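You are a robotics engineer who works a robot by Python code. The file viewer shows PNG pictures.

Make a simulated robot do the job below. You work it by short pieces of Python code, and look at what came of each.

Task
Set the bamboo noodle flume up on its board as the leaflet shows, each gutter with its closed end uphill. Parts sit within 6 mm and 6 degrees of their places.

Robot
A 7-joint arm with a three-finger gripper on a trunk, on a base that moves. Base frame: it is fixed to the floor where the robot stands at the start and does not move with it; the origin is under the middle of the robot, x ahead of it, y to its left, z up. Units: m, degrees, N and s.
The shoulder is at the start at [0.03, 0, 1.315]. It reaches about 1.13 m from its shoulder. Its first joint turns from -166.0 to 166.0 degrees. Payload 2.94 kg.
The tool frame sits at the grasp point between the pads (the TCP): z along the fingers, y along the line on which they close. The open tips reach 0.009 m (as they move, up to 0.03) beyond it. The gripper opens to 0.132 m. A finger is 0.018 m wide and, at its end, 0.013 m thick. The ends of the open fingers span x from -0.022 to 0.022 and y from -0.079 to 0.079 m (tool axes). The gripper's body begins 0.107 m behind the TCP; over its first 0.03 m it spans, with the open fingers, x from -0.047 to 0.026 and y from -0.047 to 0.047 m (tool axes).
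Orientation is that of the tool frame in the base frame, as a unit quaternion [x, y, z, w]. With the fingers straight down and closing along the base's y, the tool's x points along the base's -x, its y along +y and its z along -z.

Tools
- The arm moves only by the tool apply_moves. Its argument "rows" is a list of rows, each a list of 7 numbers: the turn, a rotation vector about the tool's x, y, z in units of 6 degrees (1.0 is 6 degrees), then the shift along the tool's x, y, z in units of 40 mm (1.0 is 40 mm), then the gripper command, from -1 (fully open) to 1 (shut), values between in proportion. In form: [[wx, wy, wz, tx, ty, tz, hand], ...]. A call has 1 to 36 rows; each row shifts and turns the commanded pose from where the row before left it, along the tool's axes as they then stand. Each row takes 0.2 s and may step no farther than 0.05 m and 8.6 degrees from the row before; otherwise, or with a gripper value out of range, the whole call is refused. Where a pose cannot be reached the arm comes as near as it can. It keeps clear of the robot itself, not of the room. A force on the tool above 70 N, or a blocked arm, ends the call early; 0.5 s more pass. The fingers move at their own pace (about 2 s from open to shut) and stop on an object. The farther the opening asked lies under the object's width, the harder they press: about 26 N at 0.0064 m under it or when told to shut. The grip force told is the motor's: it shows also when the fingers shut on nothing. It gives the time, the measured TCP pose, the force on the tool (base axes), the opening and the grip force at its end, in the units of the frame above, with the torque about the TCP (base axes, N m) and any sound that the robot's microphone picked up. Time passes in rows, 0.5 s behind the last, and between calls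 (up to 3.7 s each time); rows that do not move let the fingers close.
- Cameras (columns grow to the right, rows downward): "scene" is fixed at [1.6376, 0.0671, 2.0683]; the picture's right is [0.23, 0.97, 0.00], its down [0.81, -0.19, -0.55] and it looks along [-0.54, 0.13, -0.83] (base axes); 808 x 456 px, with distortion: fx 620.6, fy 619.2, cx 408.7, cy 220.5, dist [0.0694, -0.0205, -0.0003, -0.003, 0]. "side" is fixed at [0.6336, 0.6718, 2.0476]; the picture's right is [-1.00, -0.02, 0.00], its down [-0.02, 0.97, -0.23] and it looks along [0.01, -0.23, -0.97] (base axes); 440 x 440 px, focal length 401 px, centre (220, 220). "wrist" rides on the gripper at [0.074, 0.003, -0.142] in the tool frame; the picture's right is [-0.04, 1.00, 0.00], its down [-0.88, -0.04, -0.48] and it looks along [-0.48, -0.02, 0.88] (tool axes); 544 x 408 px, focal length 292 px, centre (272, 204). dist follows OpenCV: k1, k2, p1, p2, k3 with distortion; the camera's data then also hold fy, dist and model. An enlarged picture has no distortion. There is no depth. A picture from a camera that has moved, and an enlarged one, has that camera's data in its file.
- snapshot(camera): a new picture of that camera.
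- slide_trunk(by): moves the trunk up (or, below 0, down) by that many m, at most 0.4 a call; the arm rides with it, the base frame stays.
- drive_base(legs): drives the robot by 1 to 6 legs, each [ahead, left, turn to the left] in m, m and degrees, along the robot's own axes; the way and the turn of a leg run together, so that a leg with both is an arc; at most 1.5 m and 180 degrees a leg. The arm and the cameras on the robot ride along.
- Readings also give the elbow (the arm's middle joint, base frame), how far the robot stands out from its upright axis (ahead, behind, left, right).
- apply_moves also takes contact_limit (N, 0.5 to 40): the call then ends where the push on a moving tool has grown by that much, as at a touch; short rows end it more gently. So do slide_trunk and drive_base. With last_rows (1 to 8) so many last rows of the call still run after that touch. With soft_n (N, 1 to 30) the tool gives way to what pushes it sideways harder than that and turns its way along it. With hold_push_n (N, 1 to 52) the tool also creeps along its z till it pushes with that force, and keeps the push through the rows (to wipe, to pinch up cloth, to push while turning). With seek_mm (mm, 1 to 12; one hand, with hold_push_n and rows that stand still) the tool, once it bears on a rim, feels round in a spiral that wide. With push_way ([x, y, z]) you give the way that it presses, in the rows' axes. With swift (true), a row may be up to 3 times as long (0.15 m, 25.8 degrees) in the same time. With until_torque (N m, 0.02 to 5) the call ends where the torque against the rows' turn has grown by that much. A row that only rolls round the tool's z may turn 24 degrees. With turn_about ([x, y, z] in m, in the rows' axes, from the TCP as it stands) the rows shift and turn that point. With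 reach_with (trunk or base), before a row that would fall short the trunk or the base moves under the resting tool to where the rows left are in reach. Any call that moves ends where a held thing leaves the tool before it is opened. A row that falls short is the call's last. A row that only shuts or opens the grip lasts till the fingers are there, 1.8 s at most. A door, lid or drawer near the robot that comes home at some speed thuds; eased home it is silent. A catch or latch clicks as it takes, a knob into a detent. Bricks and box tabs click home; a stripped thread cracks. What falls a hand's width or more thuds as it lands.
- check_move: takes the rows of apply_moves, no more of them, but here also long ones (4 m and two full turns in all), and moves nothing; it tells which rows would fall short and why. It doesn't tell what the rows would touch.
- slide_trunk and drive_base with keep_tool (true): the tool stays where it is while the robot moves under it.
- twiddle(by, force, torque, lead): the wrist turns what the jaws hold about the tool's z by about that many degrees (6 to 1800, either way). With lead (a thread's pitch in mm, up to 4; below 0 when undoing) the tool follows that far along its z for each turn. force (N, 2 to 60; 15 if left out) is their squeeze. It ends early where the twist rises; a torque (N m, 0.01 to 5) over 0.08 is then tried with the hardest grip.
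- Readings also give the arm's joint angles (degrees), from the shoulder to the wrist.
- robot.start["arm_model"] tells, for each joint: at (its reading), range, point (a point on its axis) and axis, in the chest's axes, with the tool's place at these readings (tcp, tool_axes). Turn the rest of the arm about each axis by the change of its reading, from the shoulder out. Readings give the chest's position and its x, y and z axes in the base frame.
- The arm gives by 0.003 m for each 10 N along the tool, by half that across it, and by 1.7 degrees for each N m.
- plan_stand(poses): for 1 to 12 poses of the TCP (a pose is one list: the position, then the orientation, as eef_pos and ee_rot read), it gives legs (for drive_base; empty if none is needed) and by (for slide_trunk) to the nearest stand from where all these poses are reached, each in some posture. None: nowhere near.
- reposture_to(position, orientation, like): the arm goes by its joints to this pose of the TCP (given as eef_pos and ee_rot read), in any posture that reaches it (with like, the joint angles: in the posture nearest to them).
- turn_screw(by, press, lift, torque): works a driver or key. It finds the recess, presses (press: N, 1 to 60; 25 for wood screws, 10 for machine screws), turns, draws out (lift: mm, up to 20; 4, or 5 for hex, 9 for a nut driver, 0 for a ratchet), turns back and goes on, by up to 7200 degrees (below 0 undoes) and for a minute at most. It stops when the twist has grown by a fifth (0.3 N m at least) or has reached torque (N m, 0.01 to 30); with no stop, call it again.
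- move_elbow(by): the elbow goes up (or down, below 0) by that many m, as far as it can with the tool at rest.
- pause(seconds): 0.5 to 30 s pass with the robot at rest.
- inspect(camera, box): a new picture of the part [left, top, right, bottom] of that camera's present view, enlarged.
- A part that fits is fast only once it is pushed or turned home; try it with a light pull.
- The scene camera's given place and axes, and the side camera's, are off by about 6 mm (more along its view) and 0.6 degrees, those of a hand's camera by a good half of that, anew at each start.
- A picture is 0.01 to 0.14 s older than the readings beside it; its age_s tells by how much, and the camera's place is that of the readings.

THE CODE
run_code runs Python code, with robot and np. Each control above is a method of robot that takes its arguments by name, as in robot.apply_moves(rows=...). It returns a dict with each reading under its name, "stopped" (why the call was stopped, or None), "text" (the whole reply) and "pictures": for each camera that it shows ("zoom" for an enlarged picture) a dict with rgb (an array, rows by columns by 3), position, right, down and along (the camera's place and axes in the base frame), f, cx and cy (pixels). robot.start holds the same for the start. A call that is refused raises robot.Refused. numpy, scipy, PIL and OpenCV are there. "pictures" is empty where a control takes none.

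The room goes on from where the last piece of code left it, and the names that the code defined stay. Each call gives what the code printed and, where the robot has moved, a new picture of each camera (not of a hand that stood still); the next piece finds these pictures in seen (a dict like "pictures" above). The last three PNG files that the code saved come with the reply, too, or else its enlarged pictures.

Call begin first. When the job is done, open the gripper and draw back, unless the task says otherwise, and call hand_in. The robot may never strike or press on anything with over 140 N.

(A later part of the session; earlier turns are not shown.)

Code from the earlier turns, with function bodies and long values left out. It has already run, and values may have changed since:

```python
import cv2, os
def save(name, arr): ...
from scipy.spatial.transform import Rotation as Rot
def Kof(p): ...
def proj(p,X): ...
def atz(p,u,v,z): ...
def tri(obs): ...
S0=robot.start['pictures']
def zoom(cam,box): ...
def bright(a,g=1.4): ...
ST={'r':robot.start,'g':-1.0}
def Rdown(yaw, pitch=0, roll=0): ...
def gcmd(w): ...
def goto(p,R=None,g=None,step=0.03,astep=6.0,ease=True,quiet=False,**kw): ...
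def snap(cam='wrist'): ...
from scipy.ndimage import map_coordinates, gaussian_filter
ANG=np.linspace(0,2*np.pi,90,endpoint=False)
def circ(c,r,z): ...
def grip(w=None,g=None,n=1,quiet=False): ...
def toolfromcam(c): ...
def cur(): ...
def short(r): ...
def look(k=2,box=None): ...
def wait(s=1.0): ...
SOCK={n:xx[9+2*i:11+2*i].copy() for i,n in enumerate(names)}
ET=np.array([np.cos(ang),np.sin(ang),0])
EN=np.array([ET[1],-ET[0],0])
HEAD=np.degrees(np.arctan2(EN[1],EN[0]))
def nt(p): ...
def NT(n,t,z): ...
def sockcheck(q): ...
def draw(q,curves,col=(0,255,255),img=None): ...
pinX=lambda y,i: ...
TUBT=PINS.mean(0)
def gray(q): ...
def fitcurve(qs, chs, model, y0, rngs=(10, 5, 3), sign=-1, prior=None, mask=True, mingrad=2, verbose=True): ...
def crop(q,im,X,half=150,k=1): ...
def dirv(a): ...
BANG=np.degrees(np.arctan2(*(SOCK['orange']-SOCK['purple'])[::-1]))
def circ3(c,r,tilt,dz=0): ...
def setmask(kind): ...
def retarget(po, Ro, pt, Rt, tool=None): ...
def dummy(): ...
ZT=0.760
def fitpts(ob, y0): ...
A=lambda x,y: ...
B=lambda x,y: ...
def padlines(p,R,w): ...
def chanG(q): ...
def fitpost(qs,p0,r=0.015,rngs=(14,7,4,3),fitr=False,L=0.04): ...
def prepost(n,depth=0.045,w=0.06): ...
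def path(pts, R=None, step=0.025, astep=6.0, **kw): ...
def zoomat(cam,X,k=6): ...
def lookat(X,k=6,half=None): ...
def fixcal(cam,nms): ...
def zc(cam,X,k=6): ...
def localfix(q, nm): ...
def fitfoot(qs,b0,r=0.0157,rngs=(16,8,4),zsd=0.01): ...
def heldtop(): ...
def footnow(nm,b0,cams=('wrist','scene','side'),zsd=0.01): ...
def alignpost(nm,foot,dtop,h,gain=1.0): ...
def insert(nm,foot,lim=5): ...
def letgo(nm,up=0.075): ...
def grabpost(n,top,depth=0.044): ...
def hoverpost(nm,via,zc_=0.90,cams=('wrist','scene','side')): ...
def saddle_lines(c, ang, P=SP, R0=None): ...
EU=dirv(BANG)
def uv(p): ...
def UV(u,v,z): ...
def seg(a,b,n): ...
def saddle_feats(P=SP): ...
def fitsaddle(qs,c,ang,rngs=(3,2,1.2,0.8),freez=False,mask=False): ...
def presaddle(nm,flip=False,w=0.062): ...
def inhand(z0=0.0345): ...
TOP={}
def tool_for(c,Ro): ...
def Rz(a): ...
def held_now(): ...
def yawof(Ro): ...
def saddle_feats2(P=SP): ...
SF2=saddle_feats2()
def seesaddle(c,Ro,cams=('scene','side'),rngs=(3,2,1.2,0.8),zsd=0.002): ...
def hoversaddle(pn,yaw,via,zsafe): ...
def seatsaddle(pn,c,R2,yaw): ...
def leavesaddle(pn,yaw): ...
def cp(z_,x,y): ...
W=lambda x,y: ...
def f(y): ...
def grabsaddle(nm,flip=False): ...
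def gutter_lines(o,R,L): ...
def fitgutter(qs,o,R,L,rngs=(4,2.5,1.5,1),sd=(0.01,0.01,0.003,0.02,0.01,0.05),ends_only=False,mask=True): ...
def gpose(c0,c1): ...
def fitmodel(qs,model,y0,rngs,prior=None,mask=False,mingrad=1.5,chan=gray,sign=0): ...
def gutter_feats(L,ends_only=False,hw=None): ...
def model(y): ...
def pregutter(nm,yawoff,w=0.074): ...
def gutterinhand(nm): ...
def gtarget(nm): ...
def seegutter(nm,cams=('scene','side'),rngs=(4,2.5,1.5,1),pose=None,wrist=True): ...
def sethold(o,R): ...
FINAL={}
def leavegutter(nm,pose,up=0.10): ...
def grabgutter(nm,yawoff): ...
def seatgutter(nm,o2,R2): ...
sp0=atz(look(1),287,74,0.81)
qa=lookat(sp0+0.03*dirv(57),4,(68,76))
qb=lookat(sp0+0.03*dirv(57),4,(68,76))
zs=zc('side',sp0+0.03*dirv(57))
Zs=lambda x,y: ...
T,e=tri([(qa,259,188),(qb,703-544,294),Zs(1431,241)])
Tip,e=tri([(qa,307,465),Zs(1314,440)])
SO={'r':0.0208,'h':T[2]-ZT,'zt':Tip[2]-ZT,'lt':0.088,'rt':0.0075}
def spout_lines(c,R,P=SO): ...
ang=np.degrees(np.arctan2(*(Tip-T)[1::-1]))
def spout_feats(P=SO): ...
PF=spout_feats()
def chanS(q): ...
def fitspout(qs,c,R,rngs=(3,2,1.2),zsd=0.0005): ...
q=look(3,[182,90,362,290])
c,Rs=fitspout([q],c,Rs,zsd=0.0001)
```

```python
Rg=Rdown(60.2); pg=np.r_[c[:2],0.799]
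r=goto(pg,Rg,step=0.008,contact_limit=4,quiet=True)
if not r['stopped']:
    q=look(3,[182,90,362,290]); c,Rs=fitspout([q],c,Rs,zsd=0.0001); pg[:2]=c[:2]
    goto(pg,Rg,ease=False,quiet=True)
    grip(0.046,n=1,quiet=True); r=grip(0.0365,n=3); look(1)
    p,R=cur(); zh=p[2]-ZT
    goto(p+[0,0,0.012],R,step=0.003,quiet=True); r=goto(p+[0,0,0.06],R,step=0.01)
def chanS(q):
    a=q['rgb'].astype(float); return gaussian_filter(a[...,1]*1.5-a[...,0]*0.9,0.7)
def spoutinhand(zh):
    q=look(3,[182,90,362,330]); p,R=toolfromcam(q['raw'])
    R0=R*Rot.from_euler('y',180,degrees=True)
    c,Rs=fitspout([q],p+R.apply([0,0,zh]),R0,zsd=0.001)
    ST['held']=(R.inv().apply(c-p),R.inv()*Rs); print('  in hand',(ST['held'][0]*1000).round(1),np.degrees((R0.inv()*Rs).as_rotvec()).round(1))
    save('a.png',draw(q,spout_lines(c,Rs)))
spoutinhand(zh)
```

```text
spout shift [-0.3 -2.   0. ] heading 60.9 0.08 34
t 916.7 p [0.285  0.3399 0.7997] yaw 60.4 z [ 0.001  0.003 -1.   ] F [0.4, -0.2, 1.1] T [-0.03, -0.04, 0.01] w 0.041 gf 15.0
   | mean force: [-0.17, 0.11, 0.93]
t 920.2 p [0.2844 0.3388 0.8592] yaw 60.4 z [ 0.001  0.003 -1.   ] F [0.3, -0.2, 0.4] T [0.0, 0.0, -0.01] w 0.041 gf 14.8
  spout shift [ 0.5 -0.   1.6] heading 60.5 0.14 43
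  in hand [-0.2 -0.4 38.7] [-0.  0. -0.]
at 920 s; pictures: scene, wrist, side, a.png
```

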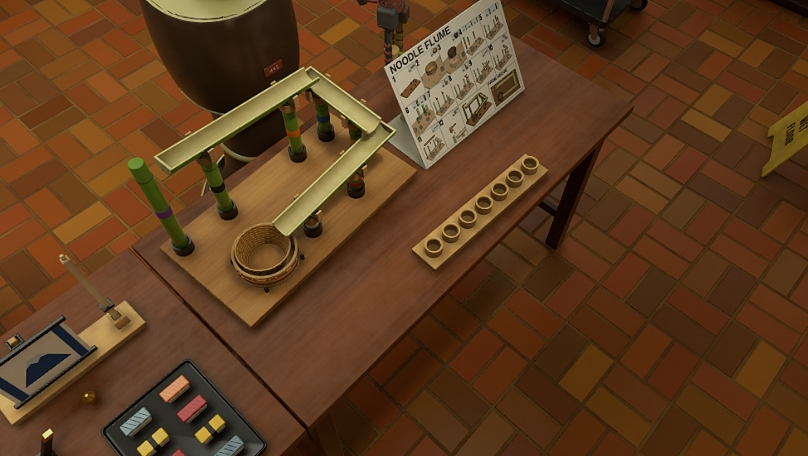

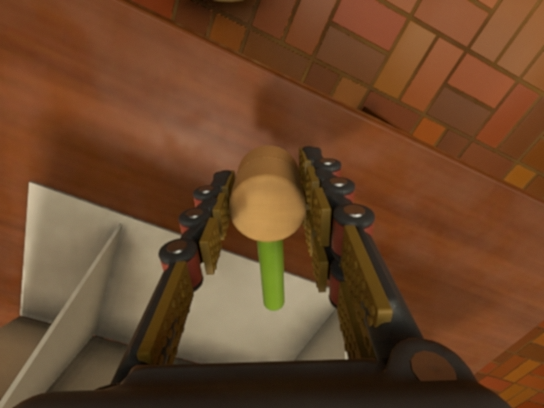

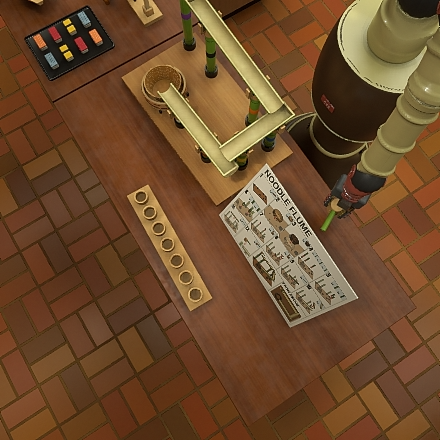

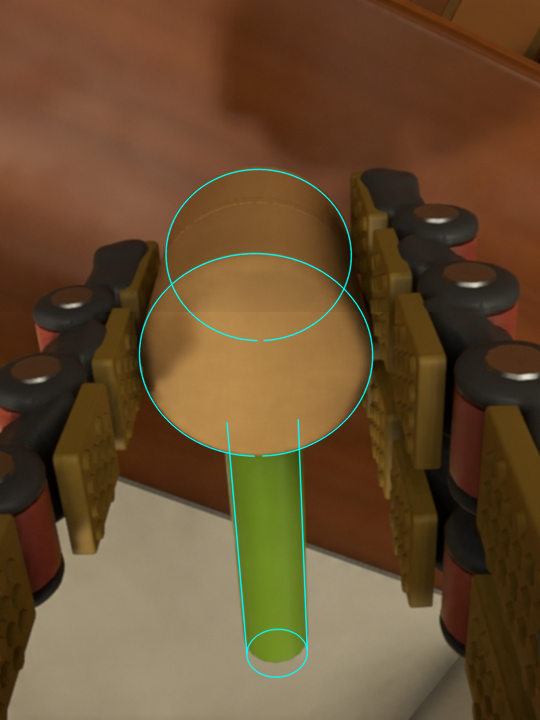

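```python
Tp=np.r_[SOCK['purple'],1.102]
p1,R1=tool_for(Tp+[0,0,0.06]+0.045*EU,Rz(BANG)); print(R1.as_matrix().round(2))
p=cur()[0]
path([np.r_[p[:2],1.19],(NT(0.57,-0.18,1.22),Rdown(100)),(p1+[0,0,0.02],R1),(p1,R1)],step=0.02,astep=4,quiet=True)
setmask('none'); q=lookat(Tp,4,(68,51)); za=zc('scene',Tp)
y,m,n=fitpost([q,za],Tp,r=0.0157,rngs=(14,7,3)); print(y,(y[:3]-Tp)*1000,m,n)
y2,m,n=fitpost([za],y[:3],r=0.0157,rngs=(7,3)); print(y2)
save('a.png',np.hstack([crop(z_,draw(z_,[circ(y,0.0157,y[2]-0.0012)]),y[:3],130,1.5) for z_ in (q,za)])); print(ST['r']['joint angles'])
```

```text
[[ 0.6 -0.8 -0. ]
 [-0.8 -0.6 -0. ]
 [-0.   0.  -1. ]]
[ 0.768  -0.2705  1.1039  0.0157] [ 1.3301 -1.3028  1.8944] 0.17211378278515355 [18]
[ 0.7657 -0.2692  1.1011  0.0157]
[47.8, 11.7, 23.6, 84.0, 0.1, 60.4, -141.1]
at 935 s; pictures: scene, wrist, side, a.png
```

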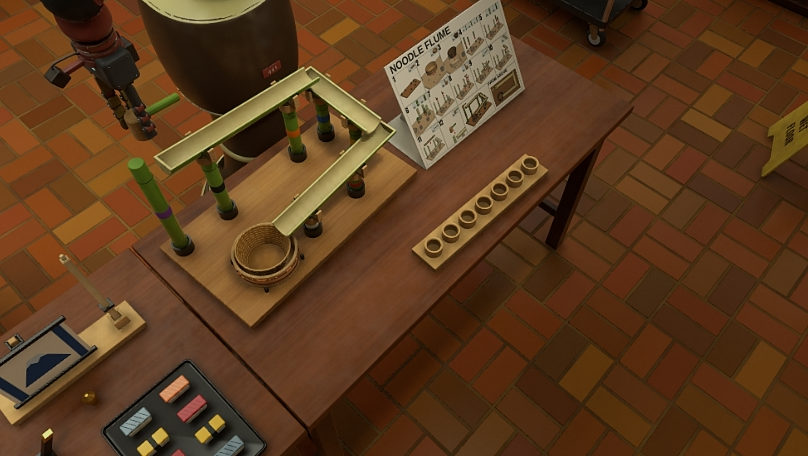

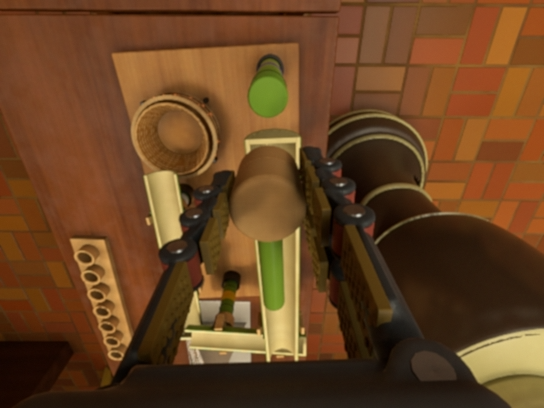

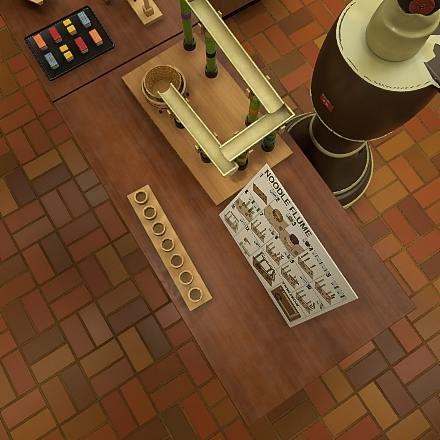

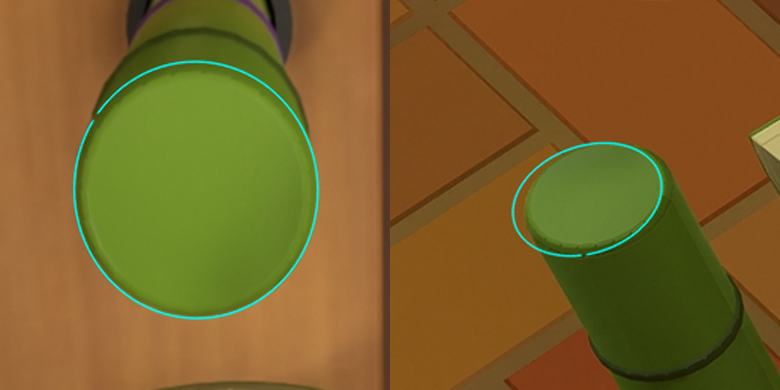

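```python
ST['est']=toolfromcam(q['raw']); Tw=np.r_[y[:2],1.102]; Ts=y2[:3]
p1,R1=tool_for(Tw+[0,0,0.035],Rz(BANG)); goto(p1,R1,step=0.008,quiet=True)
p1,R1=tool_for(Tw+[0,0,0.008],Rz(BANG)); goto(p1,R1,step=0.004,contact_limit=3)
def capviews():
    est=cur(); q=look(4,[204,90,340,292]); p,R=toolfromcam(q['raw']); hp,hR=ST['held']; c=p+R.apply(hp); Rs=R*hR
    za=zc('scene',c+[0,0,0.01])
    # cap in the scene camera: foot edge + top edge, z free
    F=[f for f in PF]+[np.c_[SO['r']*np.cos(th),SO['r']*np.sin(th),np.zeros(9)] for th in [np.radians(np.linspace(-170,-50,9))]]
    return q,za,c,Rs
q,za,c,Rs=capviews(); print('cap (wrist pose)-Tw',((c-Tw)*1000).round(1),'-Ts',((c-Ts)*1000).round(1))
ax=[np.array([np.r_[Ts[:2],1.0],Ts])]
a=draw(za,spout_lines(c,Rs)); a=draw(za,[circ(Ts,0.0157,Ts[2]-0.0012)],(255,0,255),a)
b=draw(q,spout_lines(c,Rs)); b=draw(q,[circ(Tw,0.0157,z_) for z_ in (1.045,1.0)],(255,0,255),b)
save('a.png',np.hstack([cv2.resize(b,None,fx=.75,fy=.75,interpolation=cv2.INTER_AREA)[:600],crop(za,bright(a,1.3),c+[0,0,0.01],150,2)]))
```

```text
t 939.7 p [ 0.7671 -0.2696  1.1478] yaw 127.2 z [-0.004  0.002 -1.   ] F [-0.5, 1.1, -1.1] T [0.0, -0.02, 0.01] w 0.041 gf 14.1
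cap (wrist pose)-Tw [-0.3 -0.7  8.1] -Ts [ 2.  -2.   8.9]
at 940 s; pictures: scene, wrist, side, a.png
```

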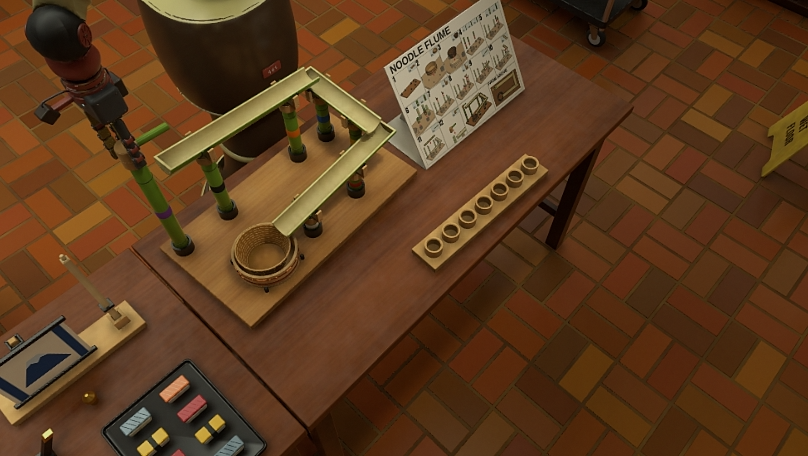

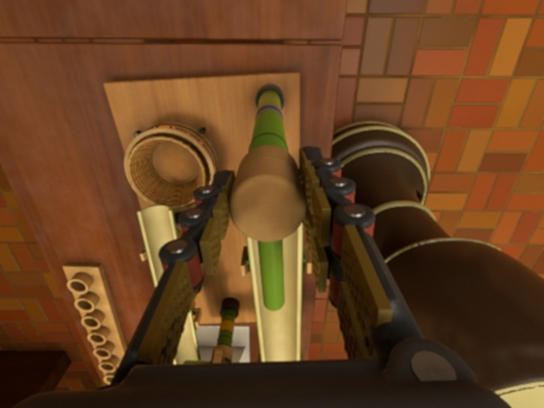

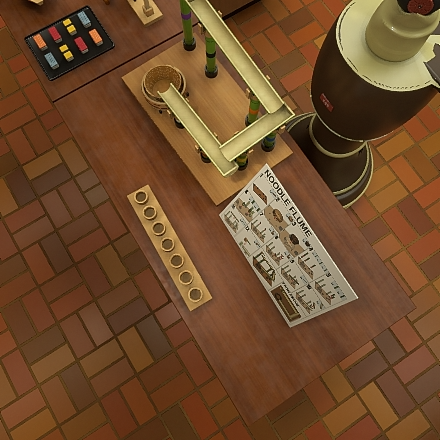

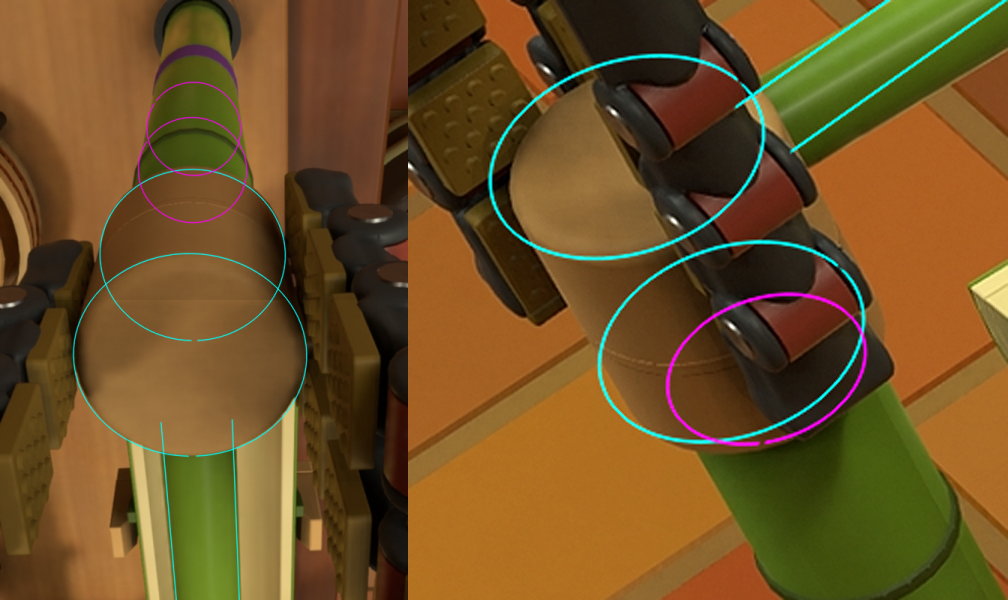

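```python
def rectaxis(z_,X,zr=(-0.06,0.06),k=6):
    d=np.array(z_['position'])-X; d[2]=0; d/=np.linalg.norm(d); e=np.array([-d[1],d[0],0])
    s=np.arange(-0.035,0.035,0.001/k); h=np.arange(zr[1],zr[0],-0.001/k)
    P=X+s[None,:,None]*e+h[:,None,None]*np.array([0,0,1.])
    m=proj(z_,P.reshape(-1,3)).reshape(len(h),len(s),2).astype(np.float32)-0.5
    im=bright(cv2.remap(z_['rgb'],m[...,0],m[...,1],cv2.INTER_CUBIC),1.5)
    raw=im.copy()
    for a,col in ((15.7,(255,0,255)),(20.8,(0,255,255))):
        for sg in(1,-1):
            x=int(round((35+sg*a)*k)); im[::6,x]=col; im[1::6,x]=col
    return im,e
im,e=rectaxis(za,Ts); print(e)
save('a.png',im)
```

```text
[-0.3631  0.9318  0.    ]
at 940 s; pictures: a.png
```

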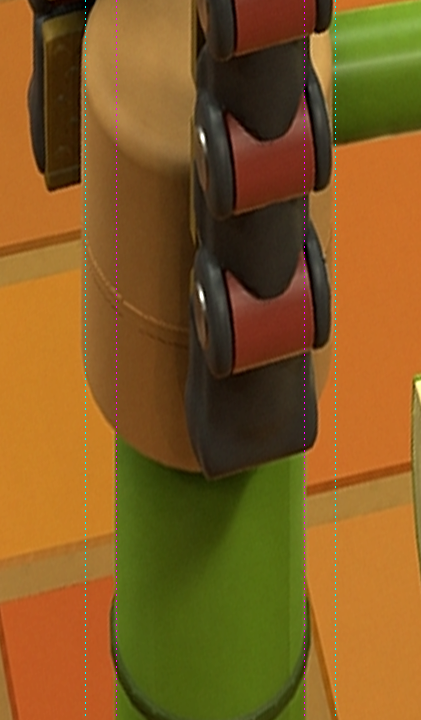

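```python
p,R=cur(); z0=p[2]; p1=p+0.0006*e+R.apply([0,0.0004,0])-[0,0,0.004]
goto(p1,R,step=0.002,ease=False,quiet=True)
r=goto(p1-[0,0,0.032],R,step=0.002,ease=False,contact_limit=4); look(1)
print('went down',z0-cur()[0][2], 'tube heading',yawof(held_now()[1]))
short(wait(1))
za=zc('scene',Ts); im,e=rectaxis(za,Ts); save('a.png',im)
```

```text
t 943.7 p [ 0.7665 -0.2675  1.1256] yaw 127.2 z [-0.004  0.002 -1.   ] F [-0.6, 0.1, 0.4] T [-0.02, -0.01, -0.04] w 0.041 gf 14.3
   | stopped in row 13: the force on the tool changed by as much as was asked; the commanded pose now lies on the row's line, as far along as the tool got
went down 0.023109069126008075 tube heading 127.12031154634323
t 944.7 p [ 0.7663 -0.2674  1.1256] yaw 127.2 z [-0.004  0.002 -1.   ] F [-0.2, 0.6, 0.3] T [-0.01, 0.0, 0.02] w 0.041 gf 15.0
   | mean force: [-0.01, -0.28, 0.16]
at 945 s; pictures: scene, wrist, side, a.png
```

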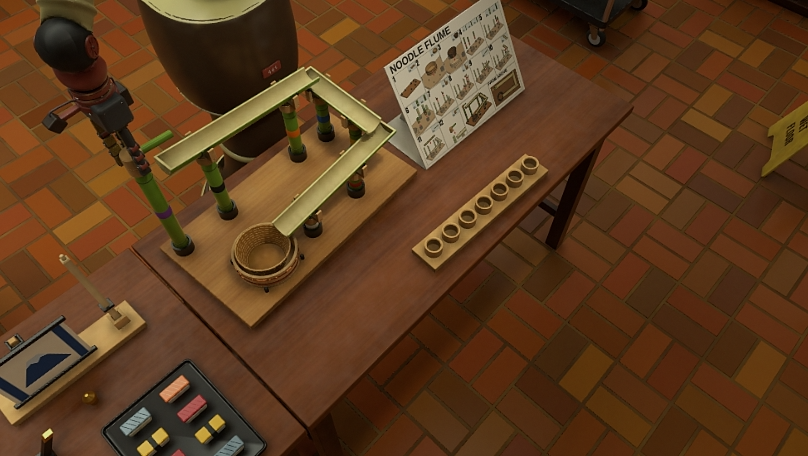

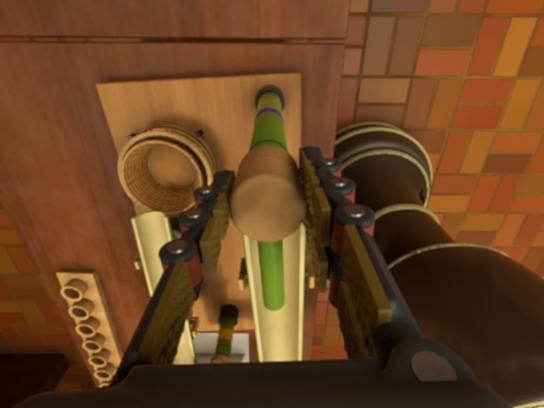

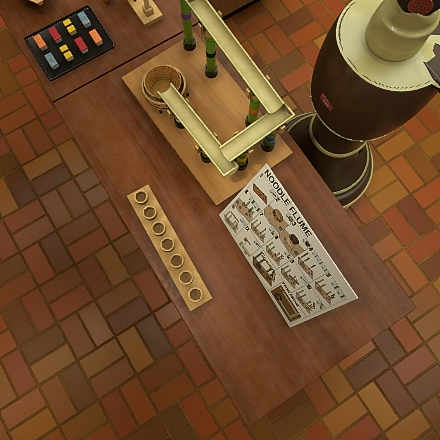

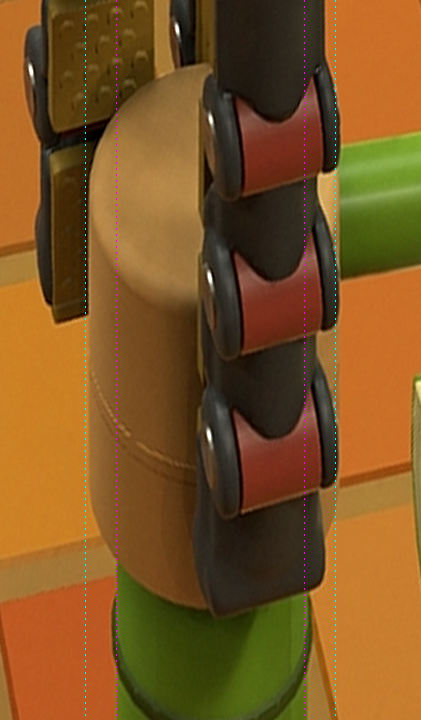

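```python
c,Rs=held_now(); p,R=cur()
grip(0.047,n=1,quiet=True); grip(0.062,n=1,quiet=True)
goto(p+[0,0,0.075],R,step=0.008,quiet=True)
q=look(3,[182,90,362,290]); c2,Rs2=fitspout([q],c,Rs,zsd=0.002)
print('cap foot',c2,'off socket',((c2[:2]-SOCK['purple'])*1000).round(1),'heading err',round(yawof(Rs2)-BANG,1))
za=zc('scene',Ts+0.03*EU); im,e=rectaxis(za,Ts)
save('a.png',np.hstack([draw(q,spout_lines(c2,Rs2)),cv2.resize(im,(350,600)),cv2.resize(crop(za,bright(za['rgb']),Ts+0.03*EU,200),(600,600))]))
```

```text
spout shift [-0.5 -2.  -0.1] heading 126.6 0.18 47
cap foot [ 0.7667 -0.2694  1.0868] off socket [-0.  -0.2] heading err -0.5
at 949 s; pictures: scene, wrist, side, a.png
```

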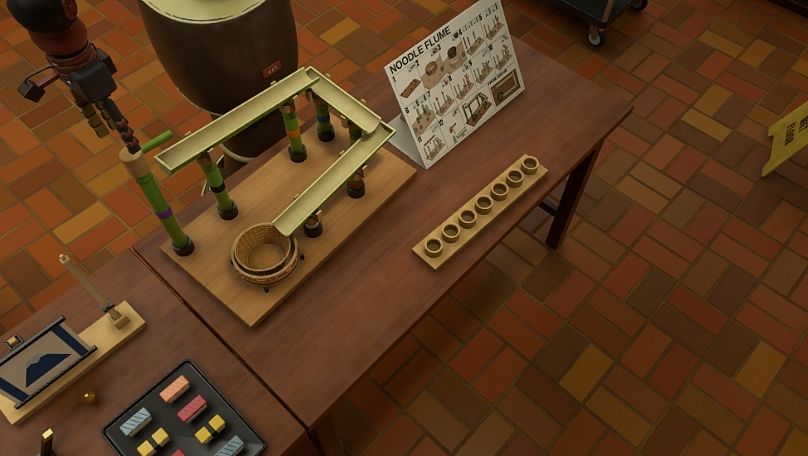

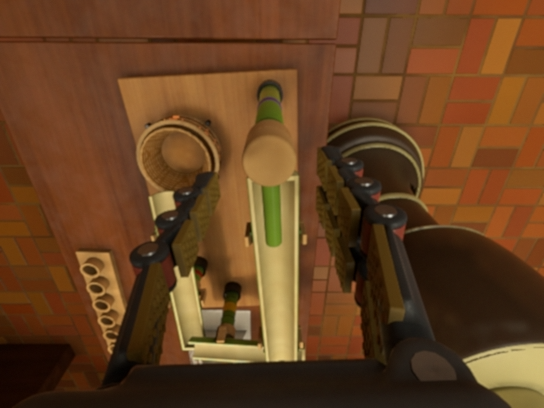

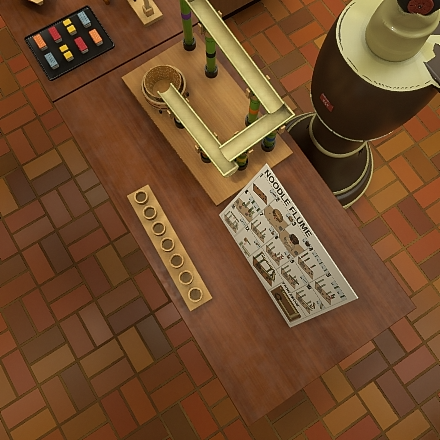

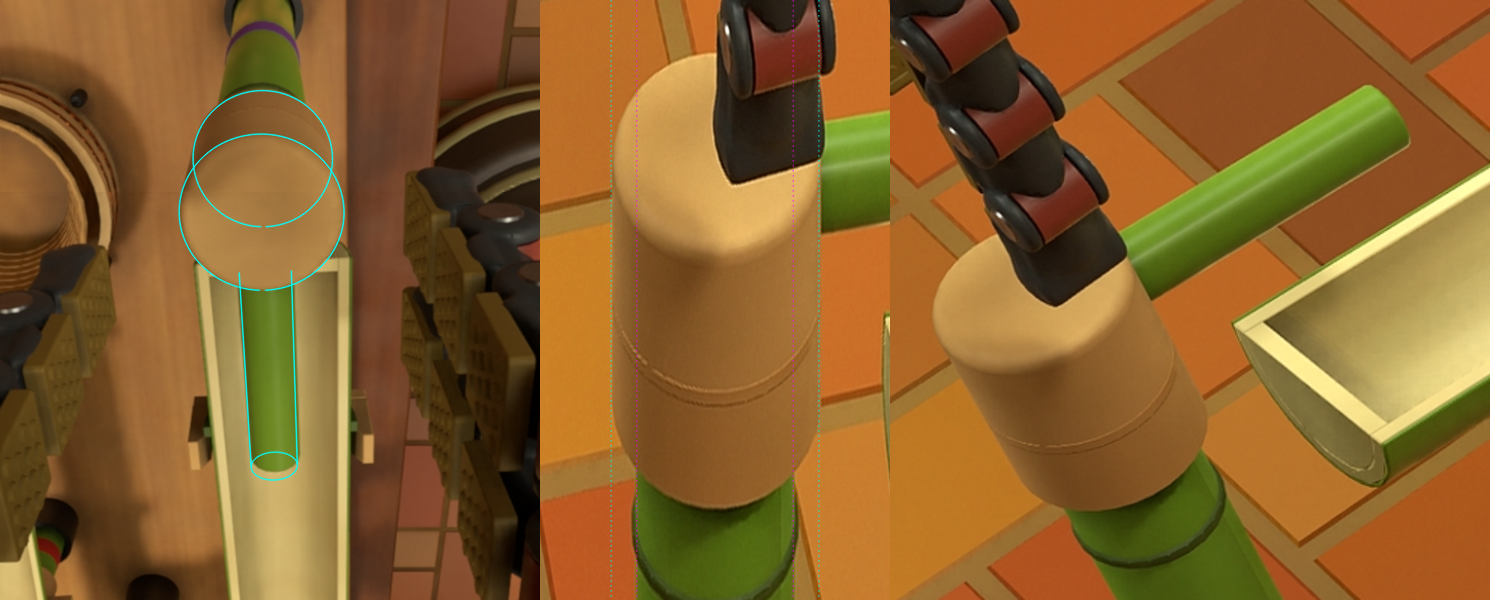

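```python
p=cur()[0]; goto(p+[0,0,0.08],step=0.015,quiet=True)
goto(NT(0.62,-0.42,1.32),Rdown(HEAD+3.4,15),g=-1,step=0.02,astep=5,quiet=True)
setmask('open'); qf=look(2); save('c.png',qf['rgb'][:600])
goto(NT(0.50,0.10,1.28),Rdown(HEAD),step=0.025,astep=5)
wait(3)
for nm in ('bottom','short','top'):
    print(nm); FINAL[nm]=seegutter(nm,pose=FINAL[nm],rngs=(2.5,1.5,1))
for pn,yaw in {'black':BANG-90,'orange':BANG-90,'red':BANG-90,'white':BANG-90,'blue':BANG,'yellow':BANG}.items():
    c=TOP[pn]-[0,0,0.018]; qs=[zc(k,c+[0,0,0.03]) for k in('scene','side')]
    F=[f for f in SF2 if abs(f[:,0]).min()>0.033]
    model=lambda y:[y[:3]+Rot.from_euler('z',y[3]).apply(f) for f in F]
    y,m,n=fitmodel(qs,model,np.r_[c,np.radians(yaw)],(2.5,1.5,1),prior=lambda y:(y[:3]-c)/0.003*0.3)
    print(pn,'saddle off socket mm',((y[:2]-SOCK[pn])*1000).round(1),'dz',round((y[2]-c[2])*1000,1),'yaw err',round(np.degrees(y[3])-yaw,1),m,n)
qs=[zc(k,np.r_[TUBT,0.84]) for k in('scene','side')]
setmask('none')
y,m,n=fitmodel(qs,lambda y:[circ(y,0.0633,y[2])],np.r_[TUBT,0.8445],(2,1.2)); print('basket',((y[:2]-TUBT)*1000).round(1),y[2],m)
y,m,n=fitmodel(qs,lambda y:[circ(y,0.075,y[2]),circ(y,0.0687,y[2])],np.r_[TUBT,0.831],(2,1.2)); print('tub',((y[:2]-TUBT)*1000).round(1),y[2],m)
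os.remove('a.png')
z=zoom('scene',[110,50,440,330]); save('b.png',bright(z['rgb'],1.3))
```

```text
t 962.7 p [0.3601 0.3595 1.2809] yaw 33.7 z [ 0.  0. -1.] F [0.4, 0.5, 0.7] T [-0.03, -0.02, 0.01] w 0.1315 gf 0.0
bottom
  gutter fit: shift mm [ 0.1 -0.  -0. ] turn deg [ 0.09 -0.01 -0.01] 0.1 98
  ends vs place (along, across, up) mm [ 1.4 -0.1 -1.5] [ 1.4 -2.  -0.3] turn [ 0.13 -0.19 -0.31]
short
  gutter fit: shift mm [ 0.  -0.  -0.1] turn deg [-0.01  0.01 -0.01] 0.05 90
  ends vs place (along, across, up) mm [-0.3 -1.1 -1.9] [-0.3 -1.8 -1.2] turn [-0.01 -0.16 -0.16]
top
  gutter fit: shift mm [ 0.  -0.1  0.1] turn deg [-0.09  0.05  0.02] 0.05 105
  ends vs place (along, across, up) mm [-0.2  0.9 -1.5] [-0.2 -1.  -1.7] turn [-0.14  0.03 -0.26]
black saddle off socket mm [-1.  -0.1] dz -1.4 yaw err 0.0 0.08 71
orange saddle off socket mm [0.2 0.7] dz -1.6 yaw err 0.3 0.06 77
red saddle off socket mm [0.1 0.2] dz -1.0 yaw err 1.0 0.06 69
white saddle off socket mm [ 0.3 -0.6] dz -1.1 yaw err 0.3 0.11 70
blue saddle off socket mm [ 0.7 -0.3] dz -0.4 yaw err 0.0 0.14 65
yellow saddle off socket mm [0.9 1.3] dz -0.6 yaw err 0.1 0.16 74
basket [-0.3 -1.1] 0.8446410241624386 0.24
tub [-0.7  0.7] 0.8315184425242905 0.22
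at 966 s; pictures: scene, wrist, side, c.png, b.png
```

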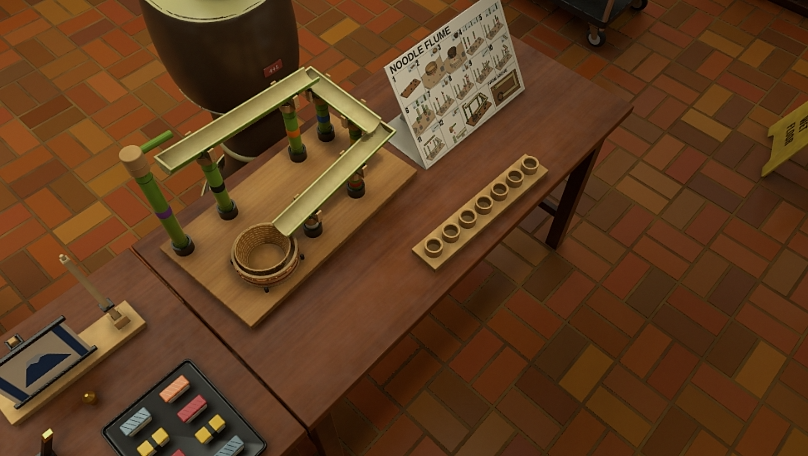

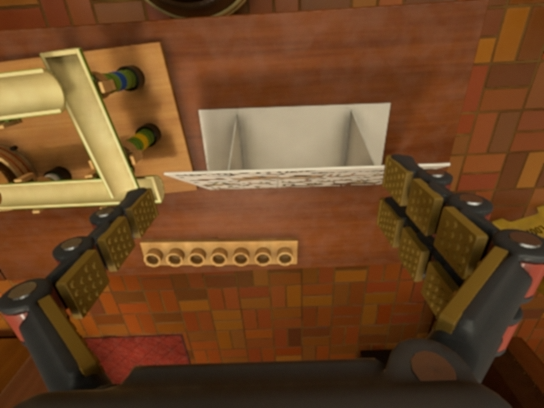

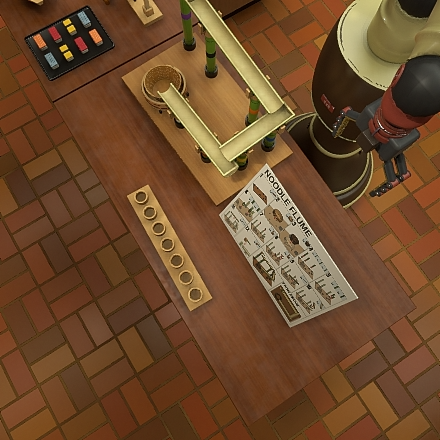

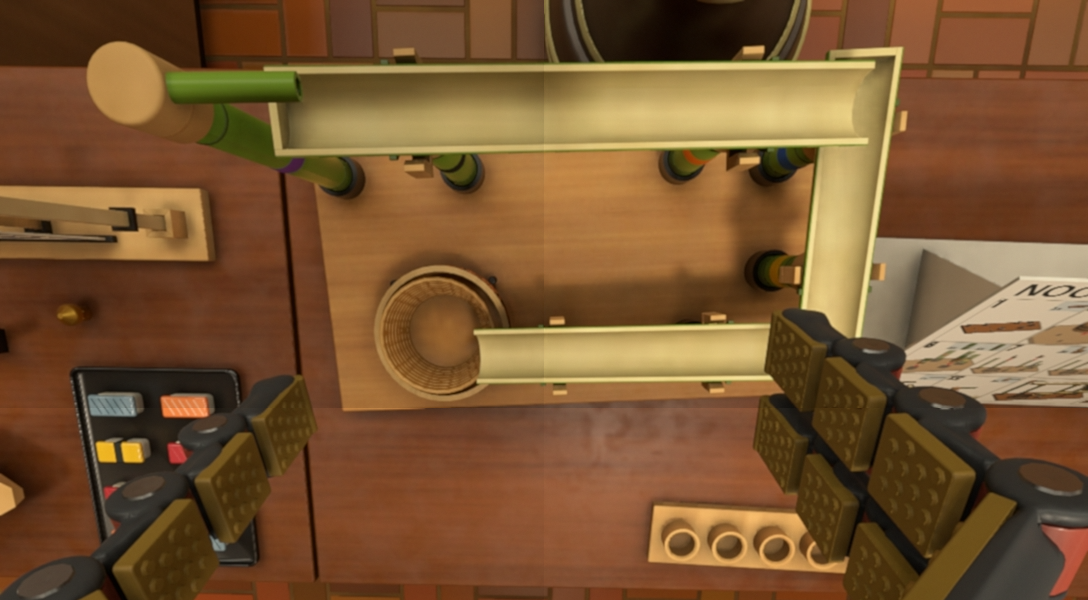

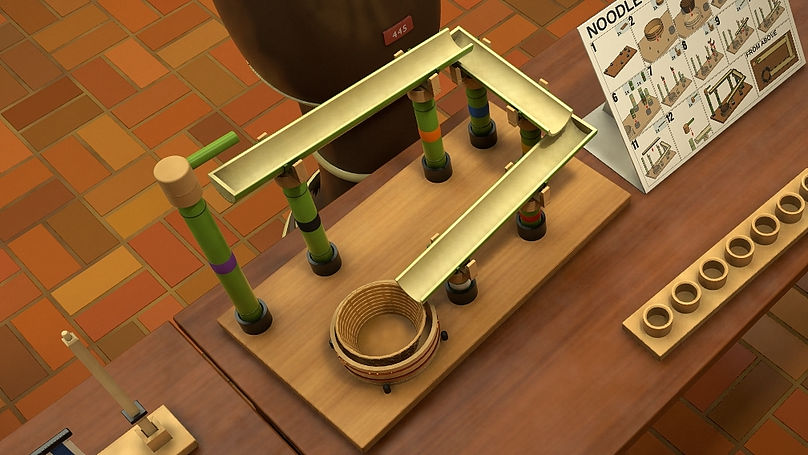

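```python
now=snap('scene')['rgb']; a=S0['scene']['rgb']
def shift(box):
    x0,y0,x1,y1=box; f=lambda im:cv2.cvtColor(im[y0:y1,x0:x1],cv2.COLOR_RGB2GRAY).astype(np.float32)
    return np.round(cv2.phaseCorrelate(f(a),f(now))[0],2)
for nm,b in {'leaflet':(410,20,505,120),'rack end':(415,252,450,272),'board corner':(225,298,280,330),'sushi tray':(110,365,260,455),'scroll stand':(0,255,140,420)}.items(): print(nm,shift(b))
print(ST['r']['grip_width'],ST['r']['eef_pos'])
```

```text
leaflet [ 0.01 -0.  ]
rack end [ 0.05 -0.04]
board corner [-0.02  0.21]
sushi tray [-0.01  0.01]
scroll stand [-0.   -0.01]
0.1315 [0.3601, 0.3599, 1.2809]
at 966 s; pictures: none, as the robot has not moved
```

Request:
hand_in()

```text
Handed in.
```

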